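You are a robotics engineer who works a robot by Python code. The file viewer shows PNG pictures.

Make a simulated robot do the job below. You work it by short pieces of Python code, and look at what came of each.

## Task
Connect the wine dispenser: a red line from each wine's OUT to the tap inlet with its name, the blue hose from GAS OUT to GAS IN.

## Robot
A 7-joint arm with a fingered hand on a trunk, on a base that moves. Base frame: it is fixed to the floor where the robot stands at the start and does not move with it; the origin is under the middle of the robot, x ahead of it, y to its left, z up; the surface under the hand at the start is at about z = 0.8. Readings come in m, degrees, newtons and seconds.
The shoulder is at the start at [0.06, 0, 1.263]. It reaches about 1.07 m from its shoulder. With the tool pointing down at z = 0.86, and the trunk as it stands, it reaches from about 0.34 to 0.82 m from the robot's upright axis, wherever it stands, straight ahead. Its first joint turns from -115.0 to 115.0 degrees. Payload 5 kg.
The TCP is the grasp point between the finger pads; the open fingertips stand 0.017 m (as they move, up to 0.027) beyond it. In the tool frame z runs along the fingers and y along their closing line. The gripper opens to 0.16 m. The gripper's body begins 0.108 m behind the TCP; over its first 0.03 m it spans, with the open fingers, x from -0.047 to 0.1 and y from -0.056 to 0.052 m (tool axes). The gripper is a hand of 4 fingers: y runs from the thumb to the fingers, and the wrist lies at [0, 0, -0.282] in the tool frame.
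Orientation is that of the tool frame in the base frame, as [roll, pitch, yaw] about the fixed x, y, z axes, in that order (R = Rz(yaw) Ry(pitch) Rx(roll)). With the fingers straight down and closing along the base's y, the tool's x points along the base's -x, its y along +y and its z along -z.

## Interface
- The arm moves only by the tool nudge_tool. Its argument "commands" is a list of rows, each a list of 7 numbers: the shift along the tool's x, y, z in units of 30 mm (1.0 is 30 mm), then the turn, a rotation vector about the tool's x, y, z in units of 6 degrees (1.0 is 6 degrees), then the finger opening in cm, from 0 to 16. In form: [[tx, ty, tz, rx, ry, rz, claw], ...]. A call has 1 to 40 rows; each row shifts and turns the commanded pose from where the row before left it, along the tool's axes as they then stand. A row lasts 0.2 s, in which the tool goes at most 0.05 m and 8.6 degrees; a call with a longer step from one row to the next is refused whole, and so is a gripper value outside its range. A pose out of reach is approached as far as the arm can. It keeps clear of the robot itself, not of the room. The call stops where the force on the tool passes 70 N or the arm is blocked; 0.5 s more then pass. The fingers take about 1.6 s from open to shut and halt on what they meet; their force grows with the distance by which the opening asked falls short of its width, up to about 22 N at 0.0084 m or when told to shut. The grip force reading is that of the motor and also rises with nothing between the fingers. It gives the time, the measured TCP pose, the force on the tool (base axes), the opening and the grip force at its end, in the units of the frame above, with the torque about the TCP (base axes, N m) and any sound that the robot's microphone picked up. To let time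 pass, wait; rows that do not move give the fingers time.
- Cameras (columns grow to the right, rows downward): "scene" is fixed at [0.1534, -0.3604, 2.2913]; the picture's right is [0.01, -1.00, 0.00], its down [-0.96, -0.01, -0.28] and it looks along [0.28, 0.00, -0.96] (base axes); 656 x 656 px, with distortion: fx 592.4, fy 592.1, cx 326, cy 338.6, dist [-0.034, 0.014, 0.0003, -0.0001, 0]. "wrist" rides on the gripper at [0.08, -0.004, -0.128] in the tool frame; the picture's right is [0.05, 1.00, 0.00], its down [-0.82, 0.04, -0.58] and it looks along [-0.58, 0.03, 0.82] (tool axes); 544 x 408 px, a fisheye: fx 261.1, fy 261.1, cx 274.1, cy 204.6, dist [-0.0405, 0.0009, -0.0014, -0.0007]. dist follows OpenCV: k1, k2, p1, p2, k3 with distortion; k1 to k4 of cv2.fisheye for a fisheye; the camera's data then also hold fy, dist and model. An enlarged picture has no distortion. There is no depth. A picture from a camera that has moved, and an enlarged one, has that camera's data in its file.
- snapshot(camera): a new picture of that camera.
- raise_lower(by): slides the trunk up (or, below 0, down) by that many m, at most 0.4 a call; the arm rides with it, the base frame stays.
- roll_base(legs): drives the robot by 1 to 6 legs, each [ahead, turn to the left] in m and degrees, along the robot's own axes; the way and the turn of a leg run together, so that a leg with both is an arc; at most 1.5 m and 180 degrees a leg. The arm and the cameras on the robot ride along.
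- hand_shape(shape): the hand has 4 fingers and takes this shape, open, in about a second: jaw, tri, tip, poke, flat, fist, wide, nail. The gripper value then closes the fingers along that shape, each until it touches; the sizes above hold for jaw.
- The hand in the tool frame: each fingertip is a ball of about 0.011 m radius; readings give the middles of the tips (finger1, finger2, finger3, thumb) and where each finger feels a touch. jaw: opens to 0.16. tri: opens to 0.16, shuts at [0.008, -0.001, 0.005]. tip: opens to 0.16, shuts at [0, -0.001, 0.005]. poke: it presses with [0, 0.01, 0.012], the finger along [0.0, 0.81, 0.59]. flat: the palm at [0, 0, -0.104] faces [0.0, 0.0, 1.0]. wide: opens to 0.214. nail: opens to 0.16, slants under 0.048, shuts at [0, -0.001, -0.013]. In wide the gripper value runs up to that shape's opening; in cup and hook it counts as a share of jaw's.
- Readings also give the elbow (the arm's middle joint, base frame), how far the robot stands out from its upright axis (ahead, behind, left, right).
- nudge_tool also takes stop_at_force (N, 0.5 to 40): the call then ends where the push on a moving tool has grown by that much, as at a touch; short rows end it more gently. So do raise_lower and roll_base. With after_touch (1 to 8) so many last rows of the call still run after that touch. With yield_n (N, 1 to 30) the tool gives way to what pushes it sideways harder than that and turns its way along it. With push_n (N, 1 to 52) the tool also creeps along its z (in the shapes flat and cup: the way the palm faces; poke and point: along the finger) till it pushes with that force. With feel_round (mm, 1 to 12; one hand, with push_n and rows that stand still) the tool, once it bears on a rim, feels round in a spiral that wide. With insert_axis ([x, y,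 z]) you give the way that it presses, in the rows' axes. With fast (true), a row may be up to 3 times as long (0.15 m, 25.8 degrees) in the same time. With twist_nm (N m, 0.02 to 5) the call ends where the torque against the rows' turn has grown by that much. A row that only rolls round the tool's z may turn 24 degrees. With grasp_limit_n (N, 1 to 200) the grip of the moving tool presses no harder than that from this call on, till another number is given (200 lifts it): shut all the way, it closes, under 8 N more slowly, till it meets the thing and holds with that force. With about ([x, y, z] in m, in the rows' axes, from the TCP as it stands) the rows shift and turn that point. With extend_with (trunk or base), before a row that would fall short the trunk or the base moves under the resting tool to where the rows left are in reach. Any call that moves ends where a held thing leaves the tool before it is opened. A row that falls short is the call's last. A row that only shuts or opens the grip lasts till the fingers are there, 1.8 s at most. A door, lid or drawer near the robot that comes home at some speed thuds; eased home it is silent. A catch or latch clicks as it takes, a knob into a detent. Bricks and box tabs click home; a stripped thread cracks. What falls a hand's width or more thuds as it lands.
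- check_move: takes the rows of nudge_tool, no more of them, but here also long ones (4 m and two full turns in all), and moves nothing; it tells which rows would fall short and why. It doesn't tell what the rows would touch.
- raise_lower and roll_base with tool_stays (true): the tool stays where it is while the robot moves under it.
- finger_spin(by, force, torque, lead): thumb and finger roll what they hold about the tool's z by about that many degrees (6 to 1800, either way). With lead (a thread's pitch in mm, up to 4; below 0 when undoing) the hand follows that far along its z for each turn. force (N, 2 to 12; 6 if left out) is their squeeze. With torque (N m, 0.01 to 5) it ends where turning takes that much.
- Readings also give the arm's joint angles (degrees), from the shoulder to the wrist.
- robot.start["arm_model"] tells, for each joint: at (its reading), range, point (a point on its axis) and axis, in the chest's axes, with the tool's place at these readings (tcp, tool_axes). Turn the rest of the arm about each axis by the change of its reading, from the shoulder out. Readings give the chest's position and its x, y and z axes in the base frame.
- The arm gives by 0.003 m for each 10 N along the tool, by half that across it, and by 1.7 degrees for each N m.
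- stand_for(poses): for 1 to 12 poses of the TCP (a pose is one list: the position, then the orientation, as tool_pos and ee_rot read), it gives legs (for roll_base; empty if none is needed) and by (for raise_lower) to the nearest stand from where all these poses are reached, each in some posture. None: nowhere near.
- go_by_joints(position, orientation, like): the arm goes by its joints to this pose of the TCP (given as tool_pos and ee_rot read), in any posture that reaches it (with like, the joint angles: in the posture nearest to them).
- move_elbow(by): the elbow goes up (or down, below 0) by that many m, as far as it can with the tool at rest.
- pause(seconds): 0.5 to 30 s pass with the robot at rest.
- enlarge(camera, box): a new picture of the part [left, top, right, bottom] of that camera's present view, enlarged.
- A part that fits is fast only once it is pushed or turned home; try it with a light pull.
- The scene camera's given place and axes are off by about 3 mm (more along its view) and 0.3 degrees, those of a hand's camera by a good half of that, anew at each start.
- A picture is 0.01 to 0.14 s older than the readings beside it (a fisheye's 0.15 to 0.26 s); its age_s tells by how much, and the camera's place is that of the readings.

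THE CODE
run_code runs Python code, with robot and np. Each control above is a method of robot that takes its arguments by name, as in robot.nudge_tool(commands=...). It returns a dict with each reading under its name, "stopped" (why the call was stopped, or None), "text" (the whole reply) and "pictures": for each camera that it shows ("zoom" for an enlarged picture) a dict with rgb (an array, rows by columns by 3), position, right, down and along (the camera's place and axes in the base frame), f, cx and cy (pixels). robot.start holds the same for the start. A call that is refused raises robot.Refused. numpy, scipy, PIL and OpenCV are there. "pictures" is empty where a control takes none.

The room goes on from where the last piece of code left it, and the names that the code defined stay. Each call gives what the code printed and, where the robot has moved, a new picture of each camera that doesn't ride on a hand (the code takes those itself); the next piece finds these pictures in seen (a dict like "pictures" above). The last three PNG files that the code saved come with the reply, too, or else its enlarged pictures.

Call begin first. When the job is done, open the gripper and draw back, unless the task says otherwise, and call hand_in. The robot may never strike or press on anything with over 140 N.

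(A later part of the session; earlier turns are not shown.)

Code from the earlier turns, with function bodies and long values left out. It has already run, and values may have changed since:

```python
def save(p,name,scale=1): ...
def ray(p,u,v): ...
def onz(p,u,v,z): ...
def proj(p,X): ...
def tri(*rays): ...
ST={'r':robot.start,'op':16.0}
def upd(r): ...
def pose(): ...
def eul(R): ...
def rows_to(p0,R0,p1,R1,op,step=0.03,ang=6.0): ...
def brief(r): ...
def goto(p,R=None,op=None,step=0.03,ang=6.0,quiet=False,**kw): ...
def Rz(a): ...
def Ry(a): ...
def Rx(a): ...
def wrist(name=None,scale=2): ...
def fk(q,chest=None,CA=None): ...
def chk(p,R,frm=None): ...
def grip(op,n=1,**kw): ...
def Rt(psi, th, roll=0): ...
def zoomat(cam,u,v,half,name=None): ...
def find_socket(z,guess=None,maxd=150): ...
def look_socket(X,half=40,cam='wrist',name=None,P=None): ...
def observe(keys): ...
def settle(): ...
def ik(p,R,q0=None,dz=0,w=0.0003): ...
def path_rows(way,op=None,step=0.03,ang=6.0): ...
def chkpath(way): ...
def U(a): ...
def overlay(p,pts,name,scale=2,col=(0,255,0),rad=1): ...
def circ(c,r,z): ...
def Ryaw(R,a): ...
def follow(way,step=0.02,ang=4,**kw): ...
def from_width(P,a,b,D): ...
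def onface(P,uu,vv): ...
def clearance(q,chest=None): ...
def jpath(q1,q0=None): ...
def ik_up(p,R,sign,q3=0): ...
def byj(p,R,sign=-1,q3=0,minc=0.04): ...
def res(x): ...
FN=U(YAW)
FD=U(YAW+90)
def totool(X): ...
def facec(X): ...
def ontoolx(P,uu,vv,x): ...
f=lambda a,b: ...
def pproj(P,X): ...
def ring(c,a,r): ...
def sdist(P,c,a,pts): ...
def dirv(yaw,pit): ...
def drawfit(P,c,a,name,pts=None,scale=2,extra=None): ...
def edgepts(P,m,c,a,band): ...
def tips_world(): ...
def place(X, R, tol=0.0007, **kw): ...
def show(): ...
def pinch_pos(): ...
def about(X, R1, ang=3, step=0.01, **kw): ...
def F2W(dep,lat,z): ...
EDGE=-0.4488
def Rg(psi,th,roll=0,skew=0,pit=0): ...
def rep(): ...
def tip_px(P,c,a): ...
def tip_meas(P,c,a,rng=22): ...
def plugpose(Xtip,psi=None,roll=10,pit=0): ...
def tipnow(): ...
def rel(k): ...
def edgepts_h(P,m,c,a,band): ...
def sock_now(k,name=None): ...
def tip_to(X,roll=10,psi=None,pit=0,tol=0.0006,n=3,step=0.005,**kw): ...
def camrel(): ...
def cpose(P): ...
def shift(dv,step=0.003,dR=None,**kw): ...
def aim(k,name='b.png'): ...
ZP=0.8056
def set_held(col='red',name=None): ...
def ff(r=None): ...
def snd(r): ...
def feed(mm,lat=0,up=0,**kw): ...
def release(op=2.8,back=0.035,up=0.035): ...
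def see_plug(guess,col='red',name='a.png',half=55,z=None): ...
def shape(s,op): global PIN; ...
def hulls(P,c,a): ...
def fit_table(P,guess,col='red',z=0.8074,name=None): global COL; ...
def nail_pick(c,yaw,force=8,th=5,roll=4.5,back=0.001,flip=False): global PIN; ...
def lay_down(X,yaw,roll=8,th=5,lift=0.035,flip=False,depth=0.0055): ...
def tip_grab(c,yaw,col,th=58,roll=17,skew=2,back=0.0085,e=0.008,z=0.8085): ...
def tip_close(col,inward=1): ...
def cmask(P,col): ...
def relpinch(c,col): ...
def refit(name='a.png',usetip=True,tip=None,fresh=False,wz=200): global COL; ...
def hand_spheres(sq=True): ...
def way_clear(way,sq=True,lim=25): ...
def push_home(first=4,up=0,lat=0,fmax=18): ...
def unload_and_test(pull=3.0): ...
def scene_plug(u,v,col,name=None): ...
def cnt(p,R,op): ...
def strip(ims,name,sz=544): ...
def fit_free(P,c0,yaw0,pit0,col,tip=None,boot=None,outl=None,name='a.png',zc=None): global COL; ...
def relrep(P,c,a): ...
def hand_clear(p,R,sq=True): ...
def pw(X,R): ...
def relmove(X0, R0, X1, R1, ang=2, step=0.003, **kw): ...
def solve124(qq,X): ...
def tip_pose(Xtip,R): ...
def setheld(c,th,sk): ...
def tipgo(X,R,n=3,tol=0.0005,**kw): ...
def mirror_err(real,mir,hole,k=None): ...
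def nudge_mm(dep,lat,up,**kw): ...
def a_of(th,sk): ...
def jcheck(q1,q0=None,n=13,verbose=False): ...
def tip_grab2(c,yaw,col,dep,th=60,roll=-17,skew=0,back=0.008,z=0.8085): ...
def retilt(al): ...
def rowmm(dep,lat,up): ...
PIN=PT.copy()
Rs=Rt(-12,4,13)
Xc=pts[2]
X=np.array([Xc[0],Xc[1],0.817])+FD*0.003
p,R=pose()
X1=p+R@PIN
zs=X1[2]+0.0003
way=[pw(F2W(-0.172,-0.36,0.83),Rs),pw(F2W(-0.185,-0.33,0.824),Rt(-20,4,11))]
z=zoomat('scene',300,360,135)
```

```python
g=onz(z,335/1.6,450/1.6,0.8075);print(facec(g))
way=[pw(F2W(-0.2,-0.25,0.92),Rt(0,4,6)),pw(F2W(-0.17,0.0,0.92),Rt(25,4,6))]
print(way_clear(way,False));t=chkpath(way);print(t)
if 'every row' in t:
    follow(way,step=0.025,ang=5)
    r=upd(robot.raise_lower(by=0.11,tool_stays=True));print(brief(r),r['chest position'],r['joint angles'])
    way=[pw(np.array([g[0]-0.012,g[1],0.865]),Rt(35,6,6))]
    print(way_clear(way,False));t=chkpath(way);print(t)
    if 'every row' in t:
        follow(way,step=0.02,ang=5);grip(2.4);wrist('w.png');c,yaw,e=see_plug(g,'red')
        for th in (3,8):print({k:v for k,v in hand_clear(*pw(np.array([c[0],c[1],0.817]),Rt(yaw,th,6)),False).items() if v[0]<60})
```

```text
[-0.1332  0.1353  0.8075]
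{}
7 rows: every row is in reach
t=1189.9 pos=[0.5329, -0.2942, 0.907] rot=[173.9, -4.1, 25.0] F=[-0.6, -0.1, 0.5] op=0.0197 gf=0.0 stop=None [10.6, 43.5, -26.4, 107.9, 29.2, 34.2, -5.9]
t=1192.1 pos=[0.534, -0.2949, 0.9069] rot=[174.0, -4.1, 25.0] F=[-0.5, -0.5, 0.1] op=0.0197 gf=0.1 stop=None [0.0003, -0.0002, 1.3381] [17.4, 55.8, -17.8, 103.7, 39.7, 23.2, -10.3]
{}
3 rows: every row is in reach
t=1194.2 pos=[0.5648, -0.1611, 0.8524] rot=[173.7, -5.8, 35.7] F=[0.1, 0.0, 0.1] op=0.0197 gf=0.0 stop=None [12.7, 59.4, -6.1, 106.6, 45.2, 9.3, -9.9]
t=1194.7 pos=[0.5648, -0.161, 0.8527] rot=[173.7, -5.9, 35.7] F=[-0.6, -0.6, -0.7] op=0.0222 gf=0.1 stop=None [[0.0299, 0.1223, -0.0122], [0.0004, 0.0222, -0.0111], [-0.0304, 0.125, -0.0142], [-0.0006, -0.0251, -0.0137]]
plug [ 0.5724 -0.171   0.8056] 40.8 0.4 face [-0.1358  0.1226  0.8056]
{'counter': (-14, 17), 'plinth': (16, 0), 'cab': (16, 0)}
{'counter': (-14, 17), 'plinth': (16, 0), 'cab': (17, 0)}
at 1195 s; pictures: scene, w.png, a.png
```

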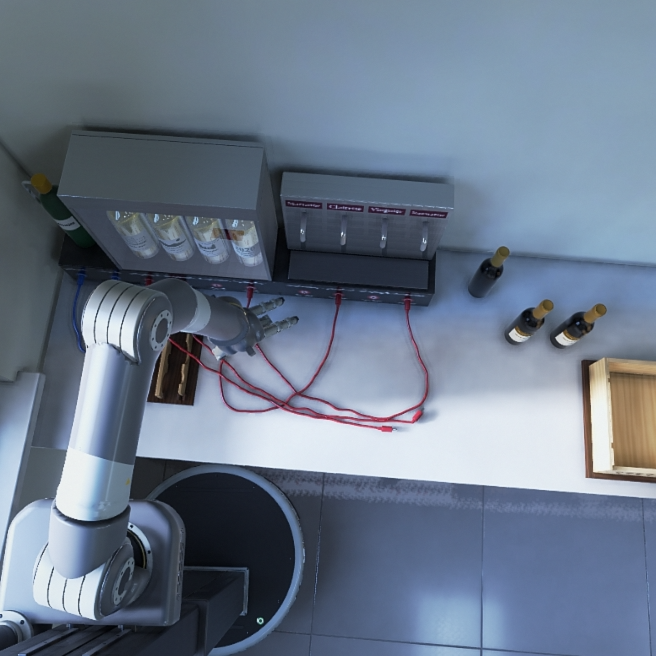

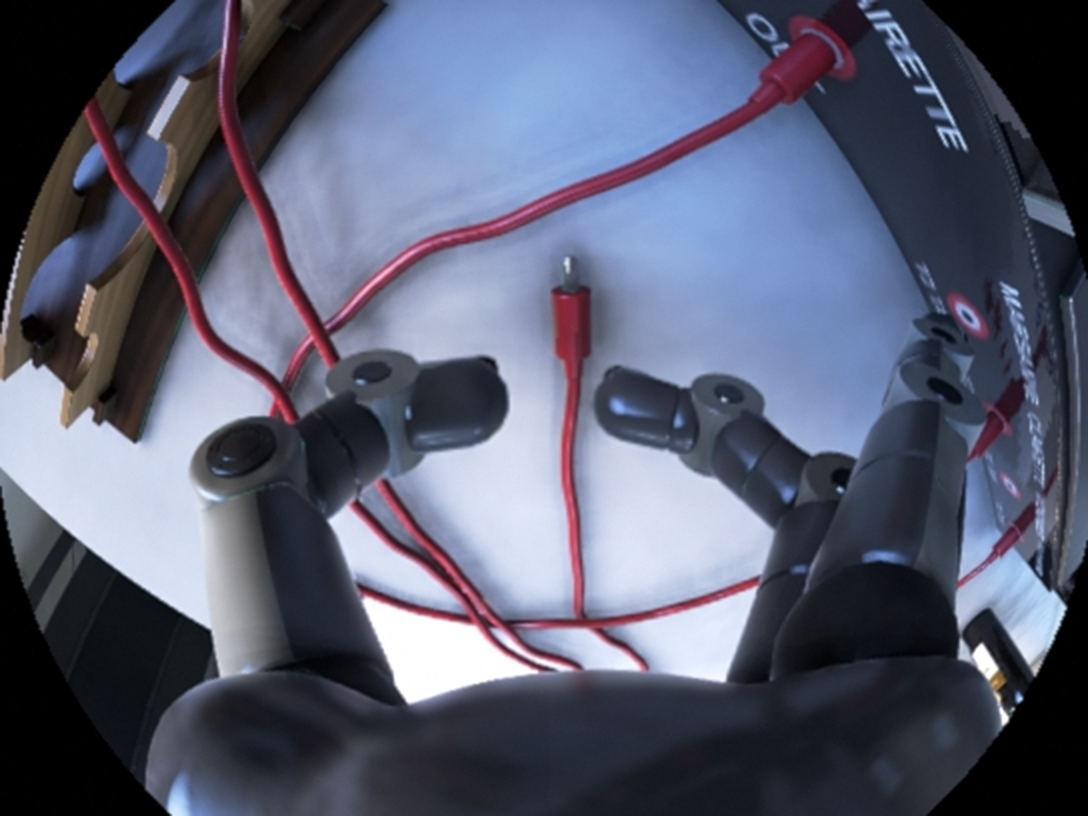

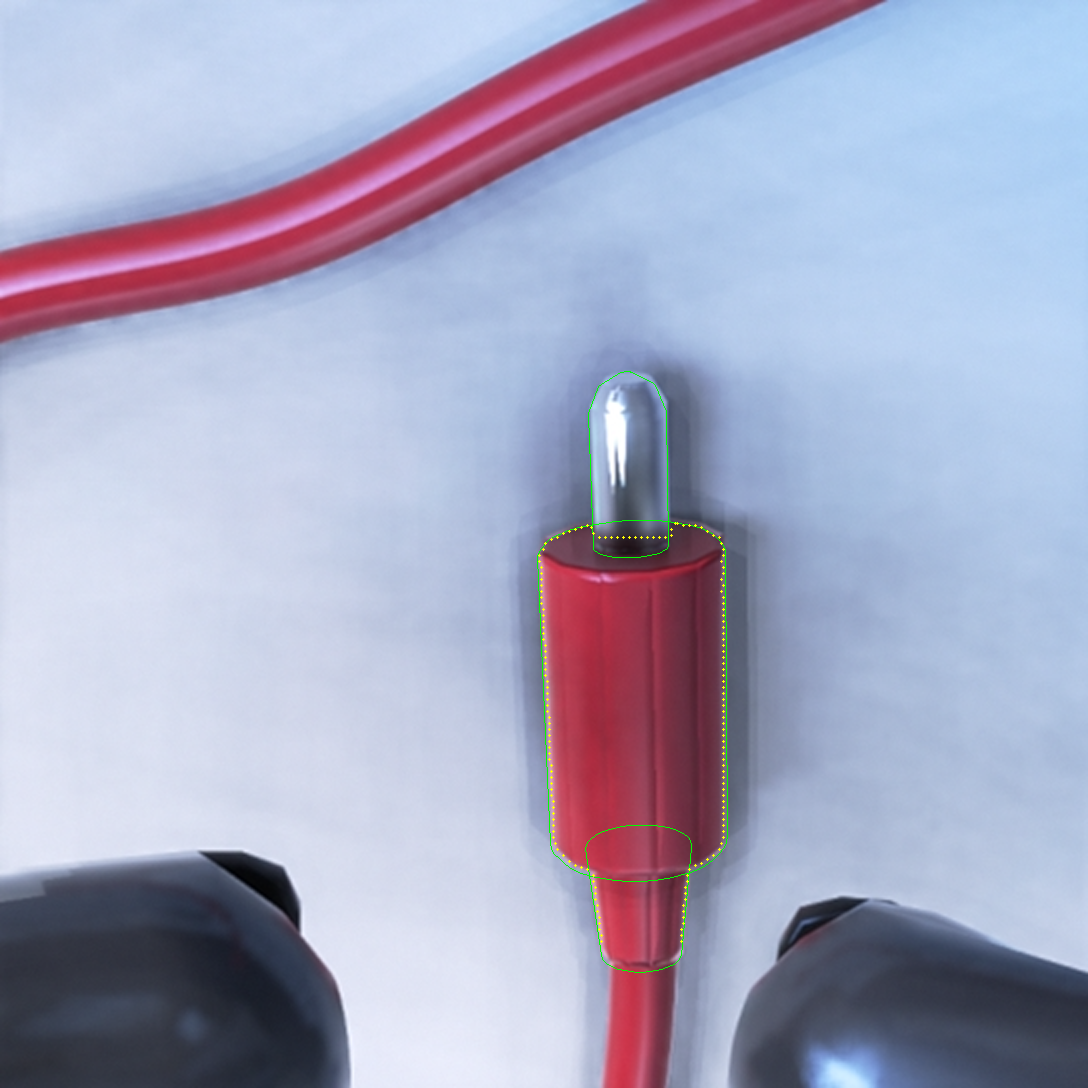

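```python
ok=nail_pick(c,yaw-3,force=15,th=4,roll=6,back=0.001);print(ok);wrist('w.png')
```

```text
pinch [ 0.5722 -0.171   0.8169] err [ 0.6  0.7 -0.1] t=1197.0 pos=[0.575, -0.173, 0.8042] rot=[174.1, -4.2, 38.1] F=[0.5, 0.0, 0.7] op=0.0227 gf=0.0 stop=None
  tips [[0.6649, -0.2429, 0.817], [0.581, -0.185, 0.8136], [0.6172, -0.2784, 0.8114], [0.5613, -0.1599, 0.812]] 
  touch [None, [-0.0002, 0.0058, -0.01], None, [0.0002, -0.0118, -0.0072]] F [-0.24, 0.36, 1.86] T [0.06, 0.05, -0.01] op 0.0092 gf 4.8
  tips [[0.6657, -0.2385, 0.8288], [0.5832, -0.1836, 0.828], [0.6173, -0.2732, 0.8222], [0.564, -0.1595, 0.8285]] 
  touch [None, [0.0006, 0.0052, -0.0105], None, [0.0, -0.0079, -0.0107]] F [-0.17, 0.13, -0.24] T [-0.01, -0.03, -0.01] op 0.0075 gf 15.2
True
at 1202 s; pictures: scene, w.png
```

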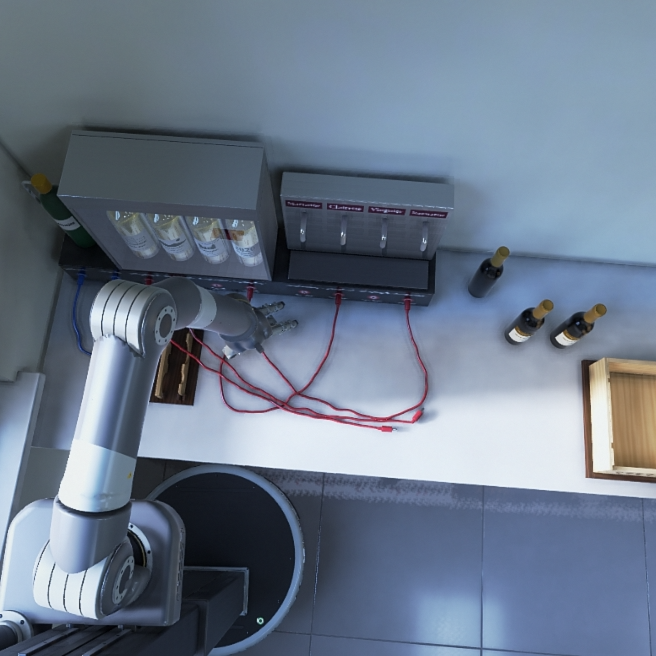

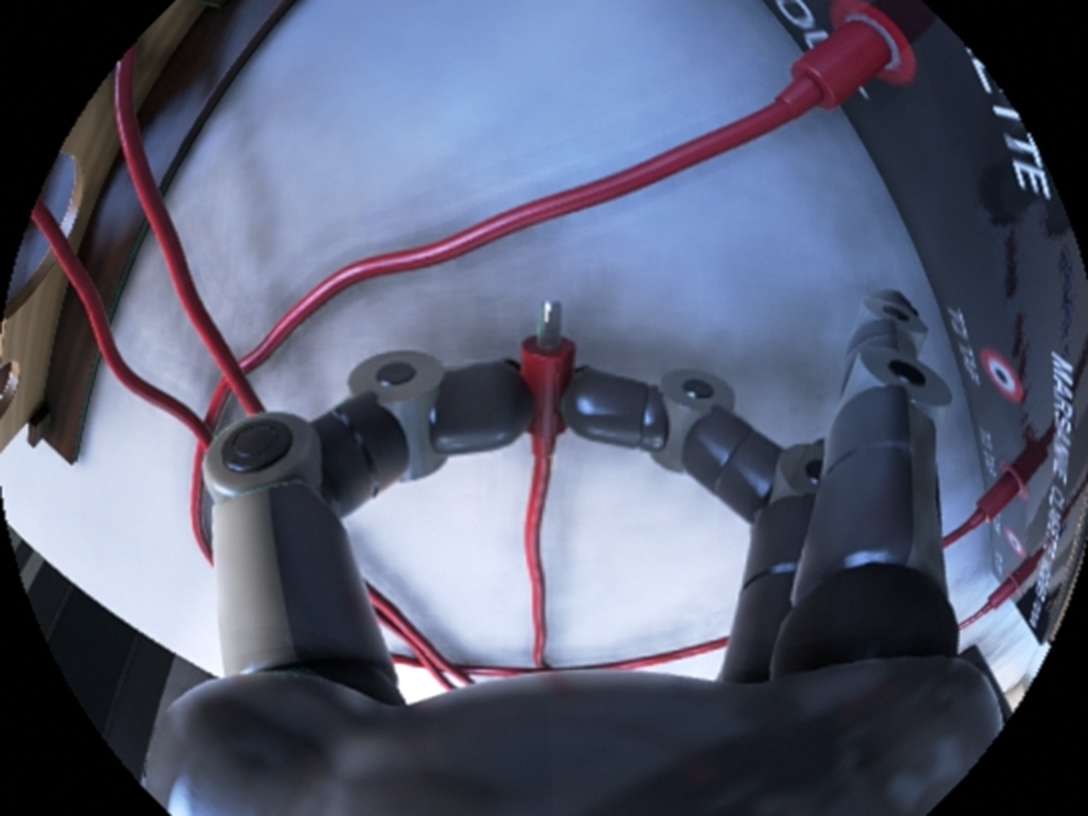

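```python
way=[pw(F2W(-0.15,0.125,0.86),Rt(42,4,8)),pw(F2W(-0.22,0.15,0.865),Rt(65,4,9)),pw(F2W(-0.31,0.155,0.865),Rt(88,4,10)),pw(F2W(-0.40,0.145,0.85),Rt(106,4,10)),pw(F2W(-0.43,0.16,0.838),Rt(104,4,10)),pw(F2W(EDGE+0.011,0.19,0.83),Rt(102,4,10))]
print(way_clear(way));t=chkpath(way);print(t)
if 'every row' in t:
    follow(way,step=0.012,ang=4,stop_at_force=5);settle();show();wrist('w.png')
```

```text
{'counter': (-4, 17)}
9 rows: every row is in reach
t=1217.2 pos=[0.2779, -0.0832, 0.8163] rot=[169.7, -3.9, 102.6] F=[1.1, -0.8, 0.0] op=0.0069 gf=14.4 stop=None [46.3, 68.0, 9.1, 143.5, 6.3, -39.4, -42.0]
  tips [[0.3753, -0.0328, 0.8392], [0.2893, -0.0819, 0.8305], [0.376, -0.0924, 0.8275], [0.2593, -0.0885, 0.8285]] 
  touch [None, [-0.0021, 0.0053, -0.0066], None, [0.0011, -0.0079, -0.0069]] F [0.89, 0.06, -0.15] T [-0.01, -0.02, 0.02] op 0.0069 gf 15.0
at 1218 s; pictures: scene, w.png
```

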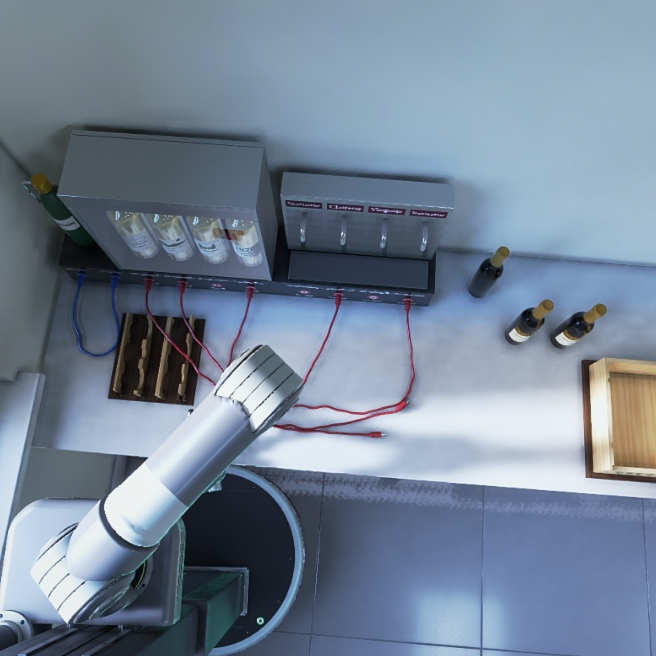

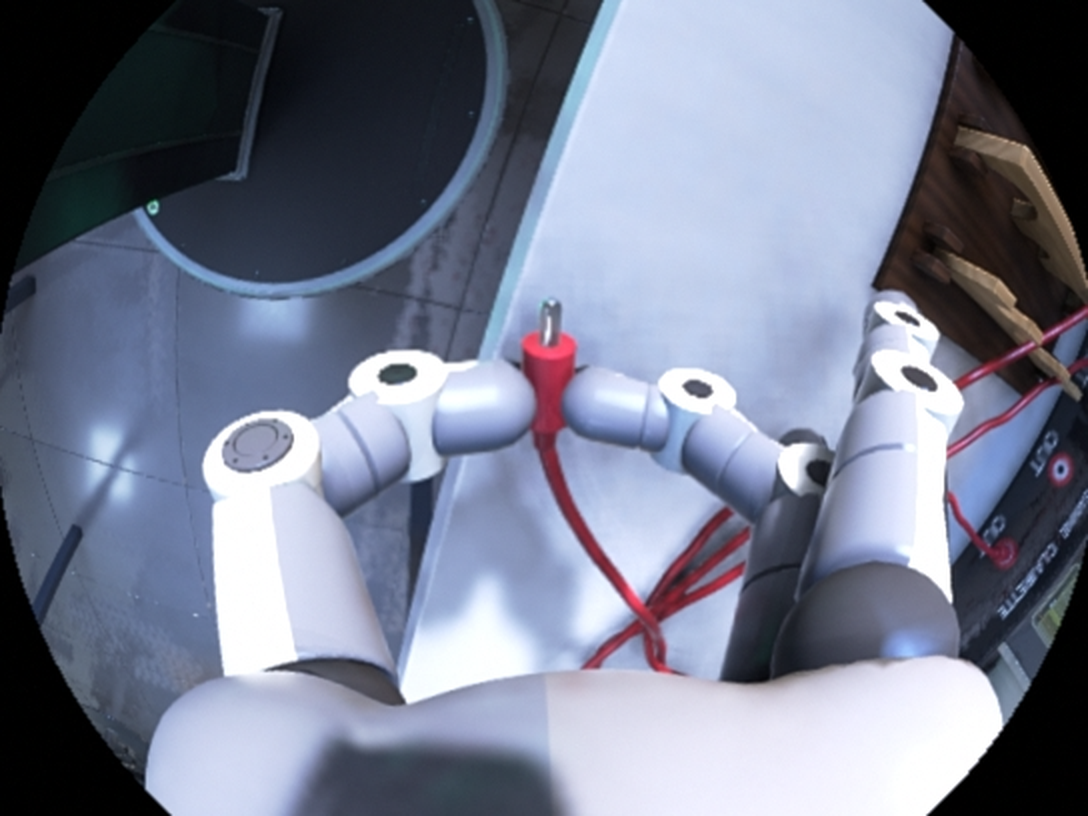

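```python
way=[pw(F2W(-0.465,0.16,0.835),Rt(110,4,10)),pw(F2W(-0.47,0.125,0.835),Rt(115,4,10)),pw(F2W(EDGE+0.011,0.125,0.83),Rt(108,4,10))]
t=chkpath(way);print(t)
if 'every row' in t:
    follow(way,step=0.012,ang=4,stop_at_force=5);upd(robot.pause(seconds=1));show();wrist('w.png')
```

```text
3 rows: every row is in reach
t=1222.5 pos=[0.2764, -0.1449, 0.8201] rot=[170.1, -4.0, 109.0] F=[-0.5, 0.9, 0.0] op=0.0069 gf=14.5 stop=None [52.0, 64.0, 5.1, 138.7, -8.6, -27.0, -47.3]
  tips [[0.3622, -0.0852, 0.8378], [0.2869, -0.1424, 0.8343], [0.3742, -0.143, 0.8307], [0.2582, -0.1517, 0.8312]] 
  touch [None, [-0.0016, 0.0051, -0.0066], None, [0.0002, -0.007, -0.0063]] F [-0.25, 0.27, 0.04] T [0.01, -0.01, 0.0] op 0.0055 gf 15.6
at 1224 s; pictures: scene, w.png
```

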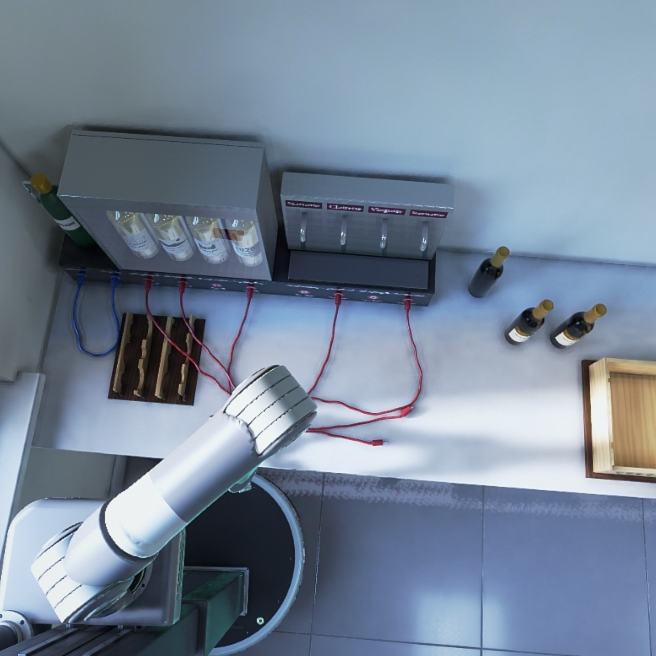

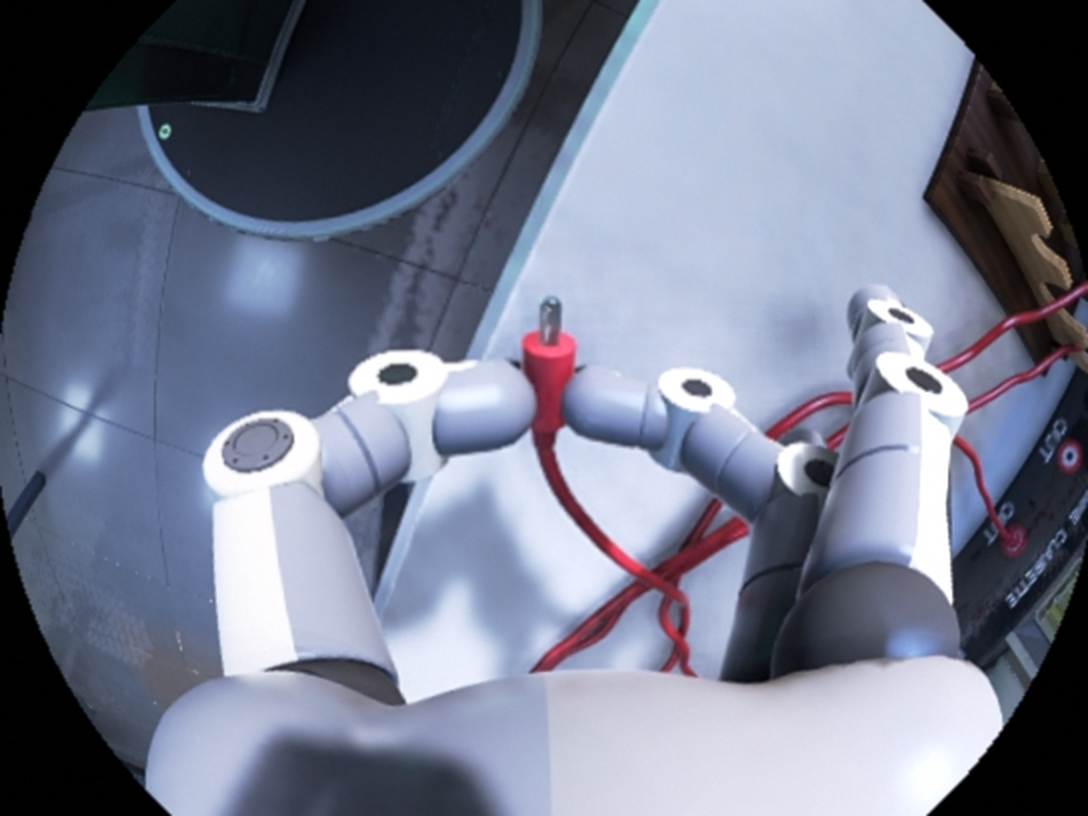

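```python
way=[pw(F2W(-0.445,0.17,0.828),Rt(85,4,10)),pw(F2W(-0.445,0.23,0.828),Rt(80,4,10))]
print(way_clear(way));t=chkpath(way);print(t)
if 'every row' in t:
    follow(way,step=0.012,ang=4,stop_at_force=4);upd(robot.pause(seconds=1));show();wrist('a.png')
    way=[pw(F2W(EDGE+0.011,0.205,0.826),Rt(100,4,10))]
    follow(way,step=0.012,ang=4,stop_at_force=4);upd(robot.pause(seconds=1));show();wrist('w.png')
```

```text
{'counter': (0, 17)}
3 rows: every row is in reach
t=1228.1 pos=[0.2761, -0.0424, 0.8131] rot=[169.9, -3.8, 80.3] F=[0.0, -0.3, -0.2] op=0.0054 gf=15.8 stop=None [47.5, 75.7, 16.8, 145.9, 24.8, -55.6, -26.4]
  tips [[0.3805, -0.0316, 0.831], [0.2869, -0.0456, 0.8267], [0.3632, -0.088, 0.824], [0.2573, -0.0397, 0.824]] 
  touch [None, [-0.0015, 0.0057, -0.0057], None, [0.0011, -0.0079, -0.0055]] F [0.4, -0.52, 0.13] T [-0.02, 0.02, 0.04] op 0.0054 gf 15.3
t=1230.8 pos=[0.2803, -0.068, 0.8157] rot=[170.2, -4.0, 100.7] F=[0.7, 0.4, 0.8] op=0.0054 gf=14.9 stop=None [45.2, 69.7, 11.0, 143.6, 10.9, -41.6, -41.4]
  tips [[0.3743, -0.0214, 0.8331], [0.2914, -0.0671, 0.8292], [0.3776, -0.0804, 0.8259], [0.2615, -0.0719, 0.8266]] 
  touch [None, [-0.002, 0.0051, -0.0061], None, [0.0002, -0.008, -0.0052]] F [0.03, 0.19, -0.35] T [0.0, -0.02, 0.02] op 0.0054 gf 15.3
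at 1232 s; pictures: scene, a.png, w.png
```

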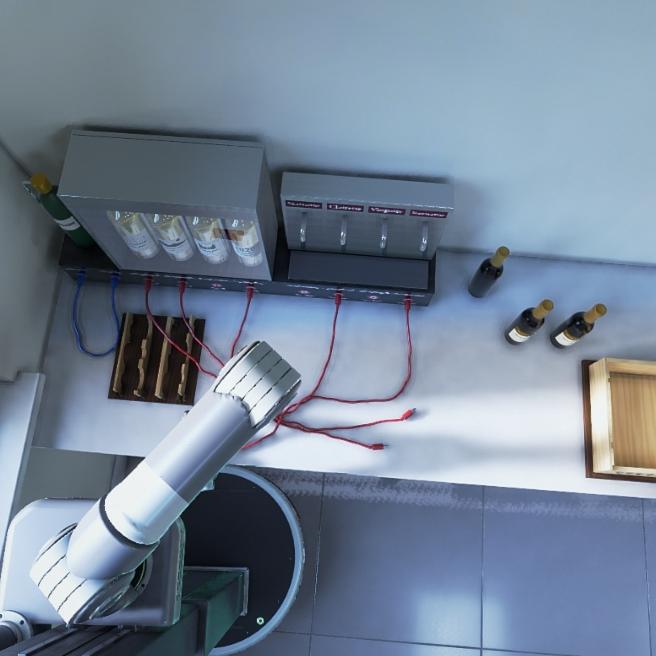

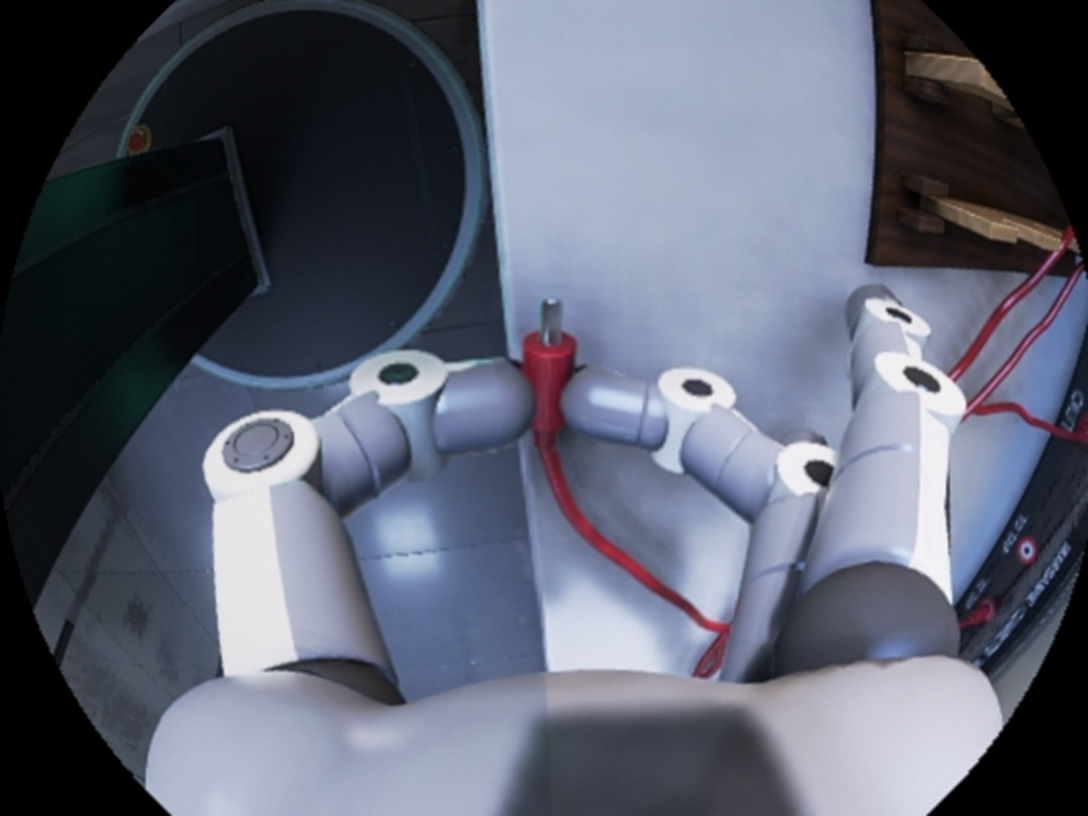

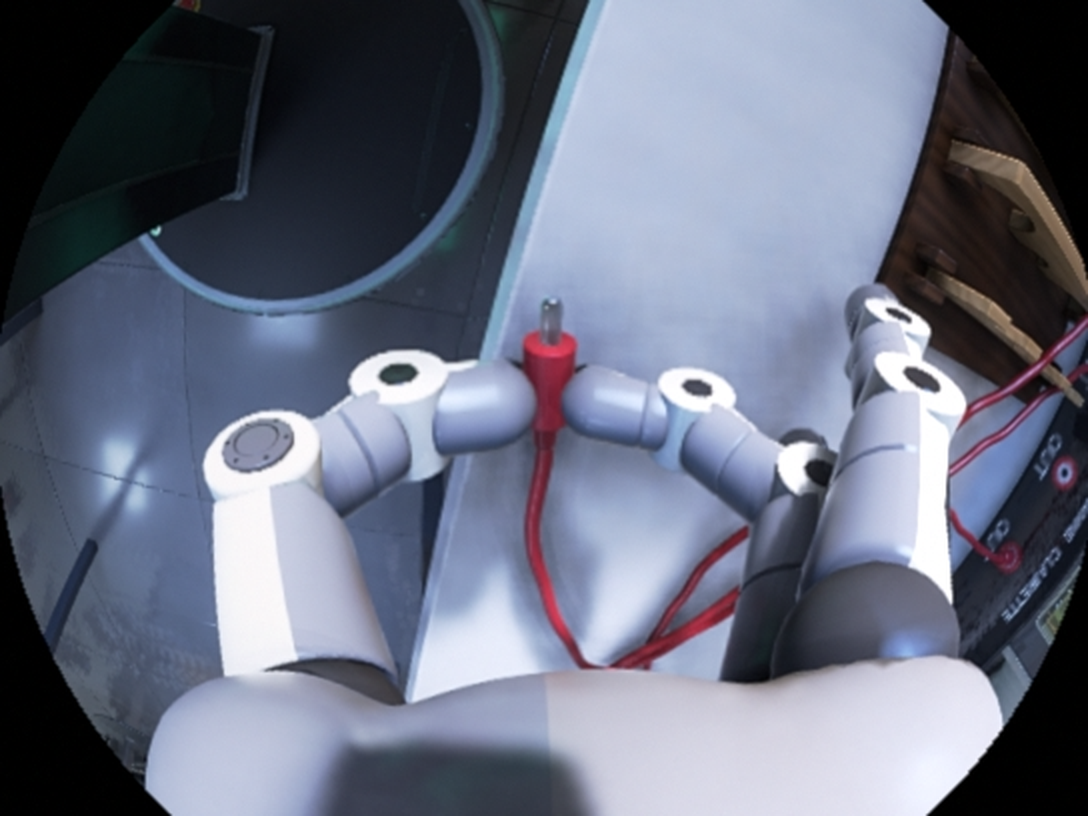

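```python
lay_down(F2W(EDGE+0.012,0.207,0.8074),100,roll=10,th=4)
wrist('w.png')
c,yaw,e=see_plug(F2W(EDGE+0.011,0.207,ZP),'red')
```

```text
t=1232.4 pos=[0.2806, -0.0637, 0.8112] rot=[169.9, -3.9, 101.2] F=[0.2, 0.4, 0.2] op=0.0054 gf=14.8 stop=None [45.0, 70.6, 11.0, 143.3, 10.9, -42.7, -41.3]
pinch [ 0.2762 -0.0685  0.8184] err [-0.6 -1.2  1.6] t=1234.1 pos=[0.2801, -0.0669, 0.806] rot=[170.3, -4.1, 100.7] F=[0.2, -0.2, -0.4] op=0.0055 gf=15.3 stop=None
  tips [[0.3747, -0.0164, 0.8175], [0.2925, -0.0636, 0.8161], [0.3792, -0.0765, 0.8119], [0.2626, -0.0681, 0.8137]] 
  touch [None, [0.0009, 0.0051, -0.0077], None, [0.0033, -0.008, -0.0071]] F [0.2, 0.2, 5.8] T [-0.09, 0.01, 0.0] op 0.0064 gf 15.5
plug [ 0.2785 -0.058   0.8056] 109.3 0.6 face [-0.4366  0.2159  0.8056]
at 1239 s; pictures: scene, w.png, a.png
```

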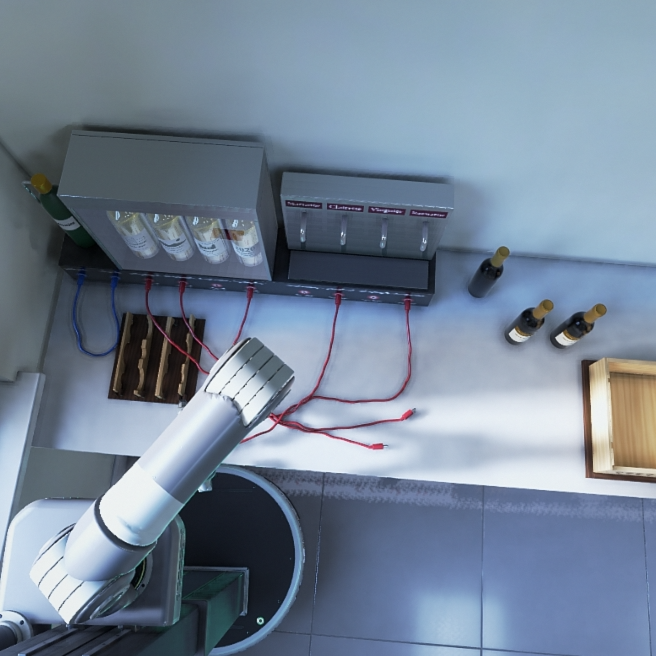

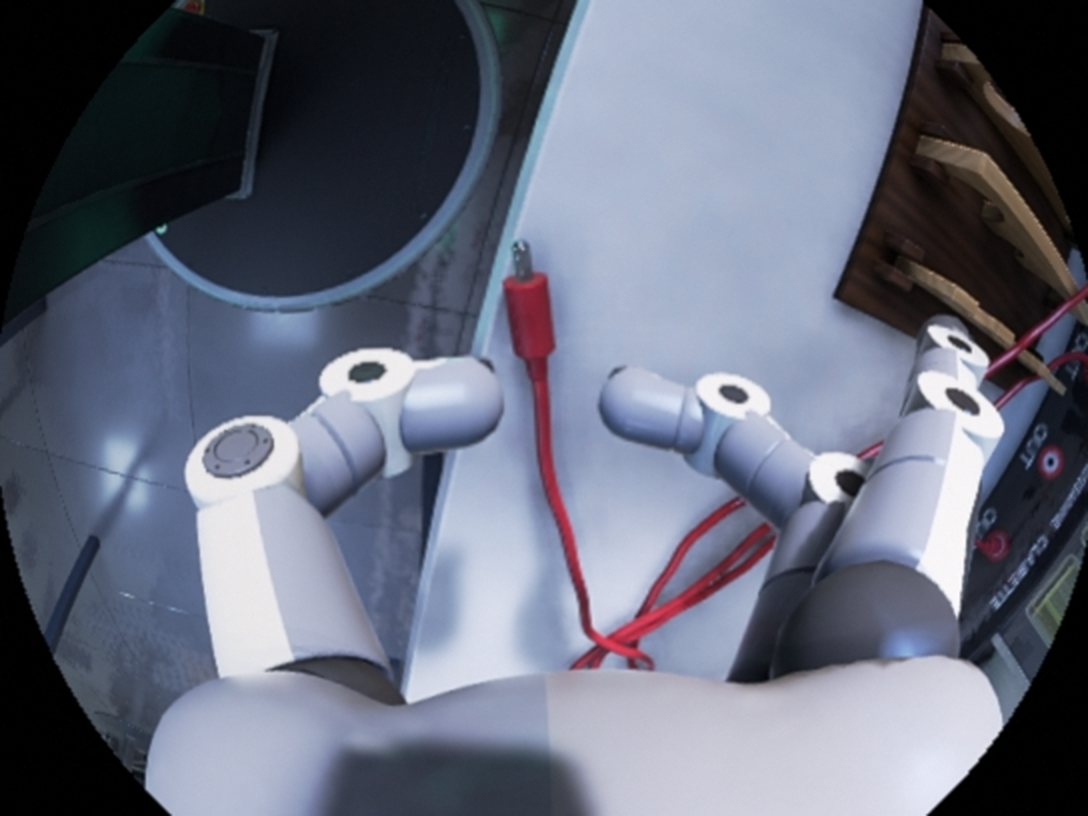

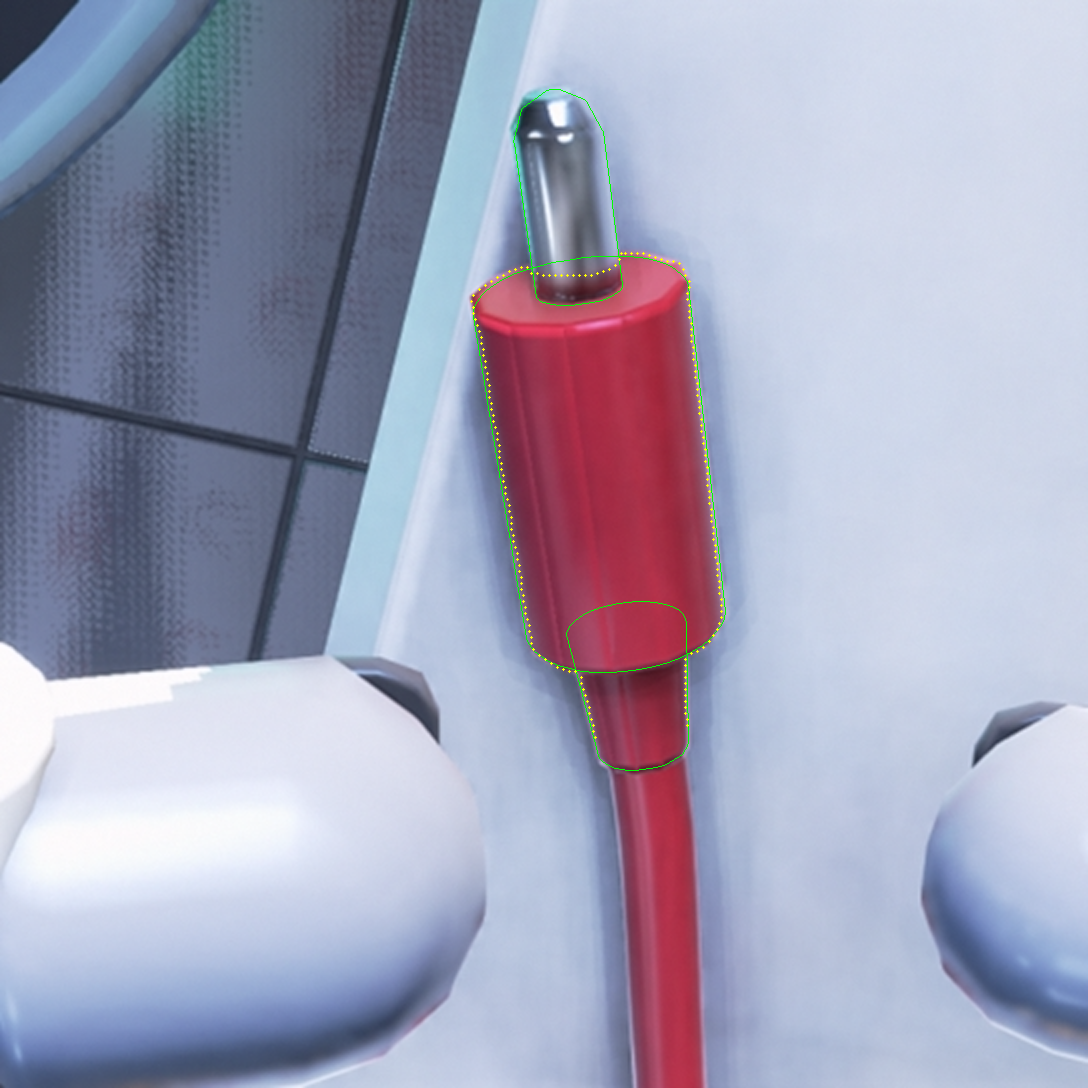

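```python
p,R=pose();goto(p+[0,0,0.05],R,quiet=True);shape('tip',3.8)
Rh=Rg(yaw,55,17,4)
ph=F2W(-0.40,0.13,1.07)
way=[pw(F2W(-0.435,0.19,0.91),Rh),(ph,Rh)]
print(way_clear(way,False));t=chkpath(way);print(t)
if 'every row' in t:
    follow(way,step=0.025,ang=4);print(ST['r']['elbow'])
    z=zoomat('scene',300,360,135);save(z,'b.png',1.6)
    if ST['r']['joint angles'][5]>0: byj(ph,Rh,sign=-1,minc=0.05)
    way=[pw(F2W(-0.435,0.20,0.90),Rh),pw(F2W(-0.441,0.206,0.85),Rh)]
    print(way_clear(way,False));t=chkpath(way);print(t)
    if 'every row' in t:
        follow(way,step=0.02,ang=4);print(ST['r']['elbow'])
        c,yaw,e=see_plug(c,'red');wrist('w.png')
```

```text
{'counter': (23, 17)}
8 rows: every row is in reach
t=1247.7 pos=[0.3077, -0.1441, 1.0687] rot=[151.3, -52.6, 128.6] F=[0.0, 0.7, -0.8] op=0.0361 gf=0.1 stop=None [93.2, 58.6, 44.1, 116.0, -28.2, 79.9, -90.4]
[0.0695, -0.3487, 1.5173]
[  55.   46.   -0.  116. -127.  -88.  105.] 0.0 {'wall': 0.276, 'disp': 0.101, 'bottle': 0.373, 'counter': 0.095}
t=1255.0 pos=[0.309, -0.1461, 1.0701] rot=[151.5, -52.5, 128.1] F=[0.3, -0.2, 0.0] op=0.0361 gf=0.1 stop=None [52.8, 46.0, -2.8, 115.8, -125.5, -88.7, 104.0]
{}
5 rows: every row is in reach
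t=1257.9 pos=[0.2751, -0.0708, 0.8533] rot=[150.9, -52.9, 129.3] F=[0.5, 0.7, -0.1] op=0.0361 gf=0.1 stop=None [51.1, 76.4, -1.8, 108.9, -125.7, -64.4, 82.1]
[0.3009, -0.3016, 1.3949]
plug [ 0.2755 -0.0569  0.8056] 109.1 0.6 face [-0.4397  0.2168  0.8056]
at 1258 s; pictures: scene, b.png, a.png, w.png
```

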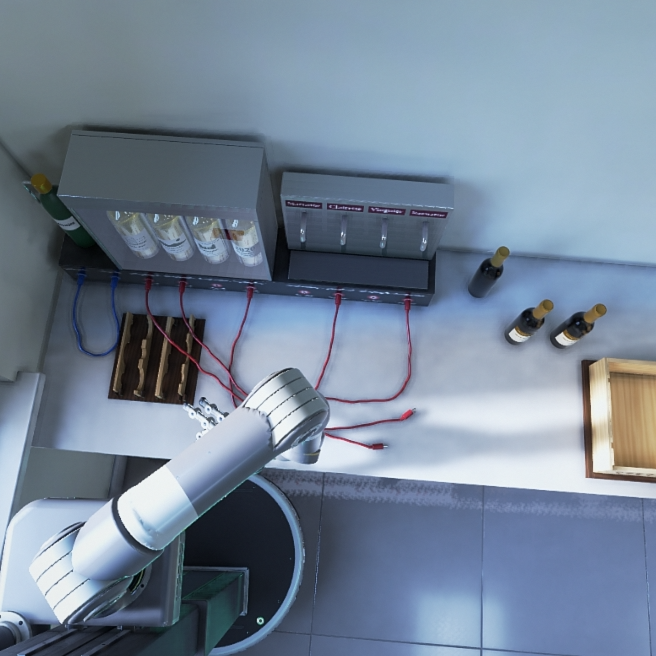

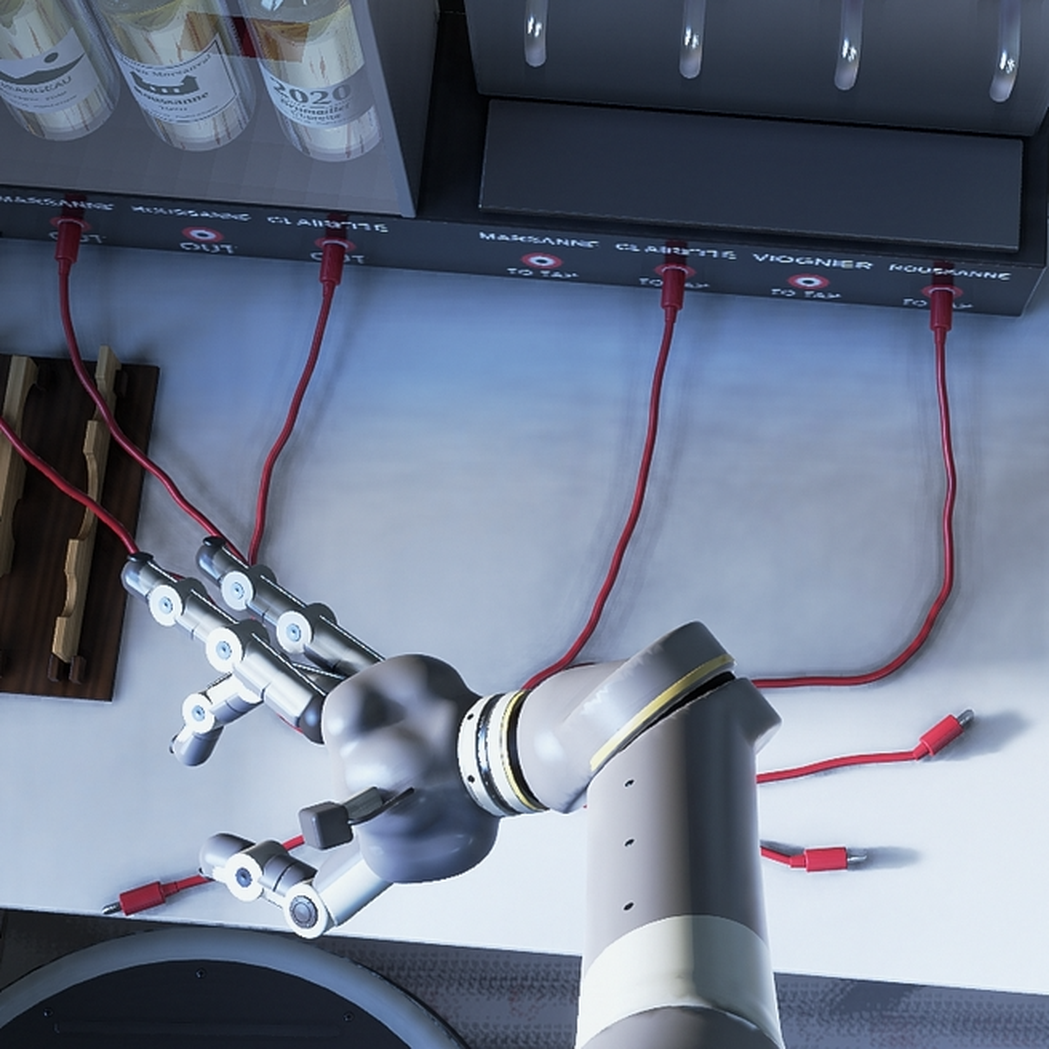

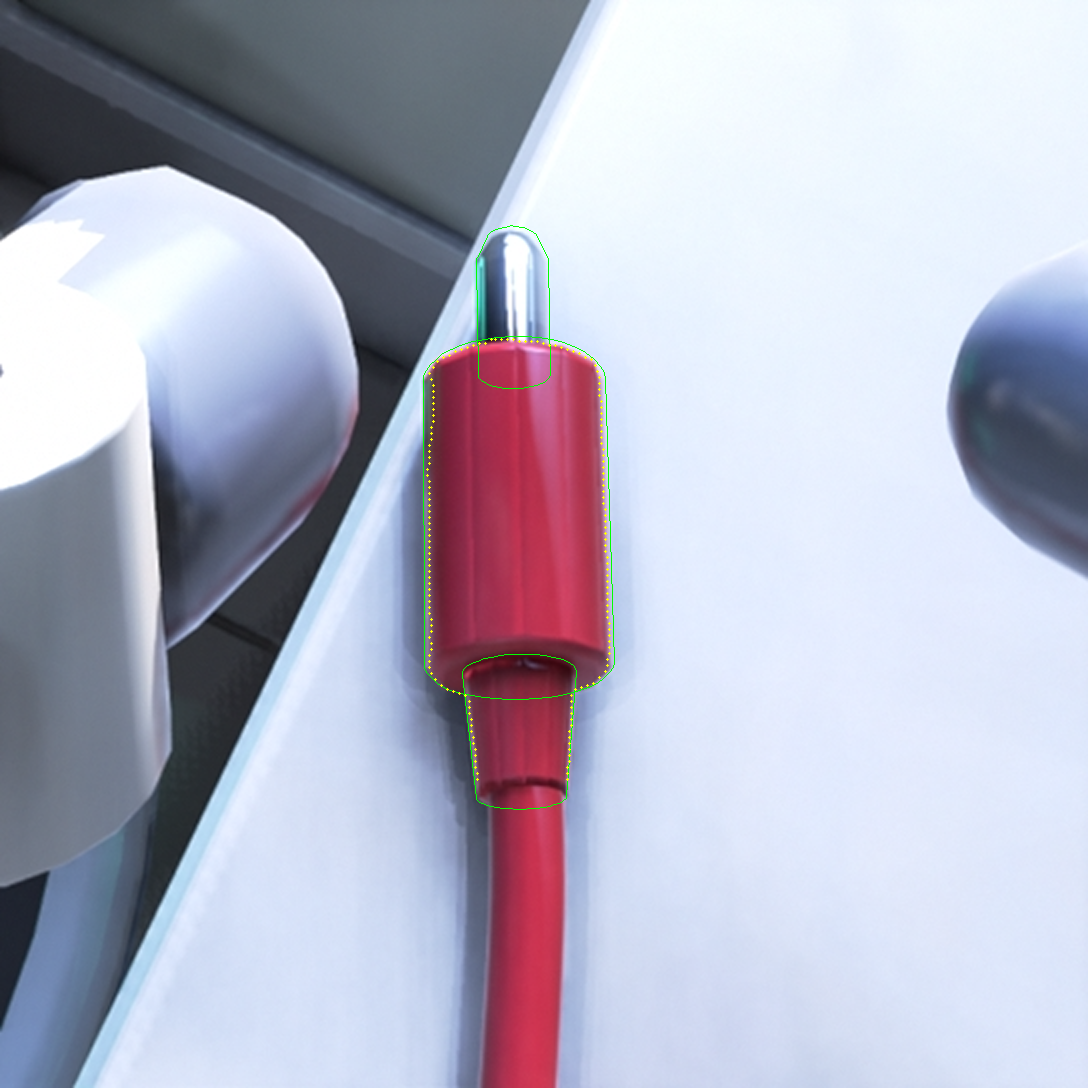

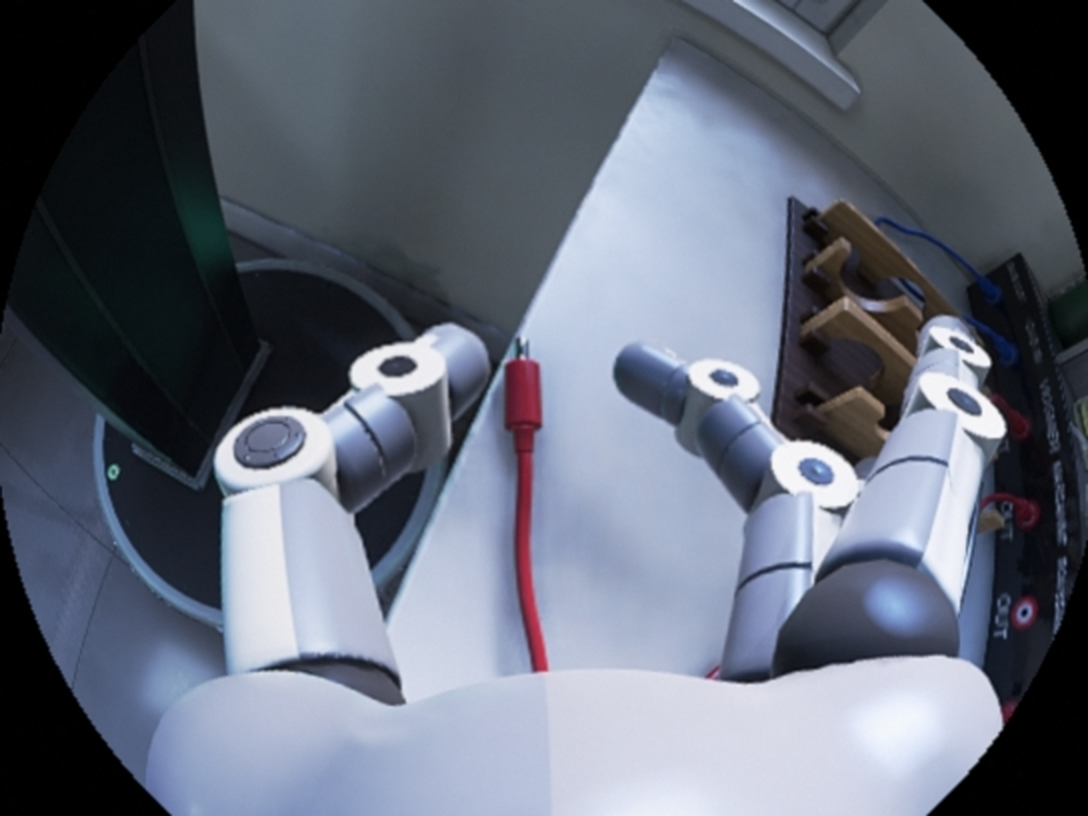

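```python
Rp=Rg(yaw,56,20,4);X=F2W(-0.4452,0.207,0.8066);print(cnt(*pw(X,Rp),3.8),cnt(*pw(X,Rp),2.3),cnt(*pw(X,Rp),1.2),hand_clear(*pw(X,Rp),False)['rack'])
Rp0=Rg(105,56,17,4);X0=F2W(-0.445,0.196,0.8074);print(cnt(*pw(X0,Rp0),1.2))
tip_grab2(c,yaw,'red',-0.4452,th=56,roll=20,skew=4,back=0.0080,z=0.808)
grip(2.3);o=relpinch(c,'red');show()
```

```text
[25.  6. 17. 23. 30.] [25.  3. 10. 16. 26.] [25.  2.  5. 12. 24.] (61, 0)
[19.  1.  6. 14. 29.]
pinch [ 0.2696 -0.0678  0.822 ] err [ 0.4 -0.2 -0. ] t=1259.1 pos=[0.2716, -0.0716, 0.8252] rot=[145.7, -52.4, 132.9] F=[-0.7, 0.1, -0.3] op=0.0361 gf=0.0 stop=None
pinch [ 0.2699 -0.0663  0.8058] err [ 0.7  1.3 -2.2] t=1261.3 pos=[0.2719, -0.0701, 0.809] rot=[145.9, -52.4, 132.8] F=[-0.4, 0.3, 0.4] op=0.0361 gf=0.0 stop=None
  tips [[0.3738, -0.0396, 0.8833], [0.2979, -0.0576, 0.8159], [0.3953, -0.0661, 0.8338], [0.2425, -0.0734, 0.7956]] 
  touch None F [-0.19, -0.05, 0.17] T [0.02, -0.03, -0.02] op 0.0361 gf 0.1
t=1262.9 pos=[0.2719, -0.0701, 0.8091] rot=[145.9, -52.4, 132.8] F=[0.2, 0.0, 0.5] op=0.0222 gf=0.0 stop=None [[0.0292, 0.1236, -0.0148], [0.0002, 0.0219, 0.0057], [-0.0305, 0.1245, -0.0148], [0.0003, -0.0243, 0.0035]]
plug rel pinch (along, lateral, up) mm [ 8.8 -7.1 -2.1] yaw 111.4
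  tips [[0.3727, -0.0405, 0.882], [0.2915, -0.0599, 0.8139], [0.3983, -0.067, 0.835], [0.2496, -0.0727, 0.7993]] 
  touch None F [-0.02, -0.01, 0.17] T [-0.01, -0.01, 0.01] op 0.0222 gf 0.0
at 1263 s; pictures: scene, a.png
```

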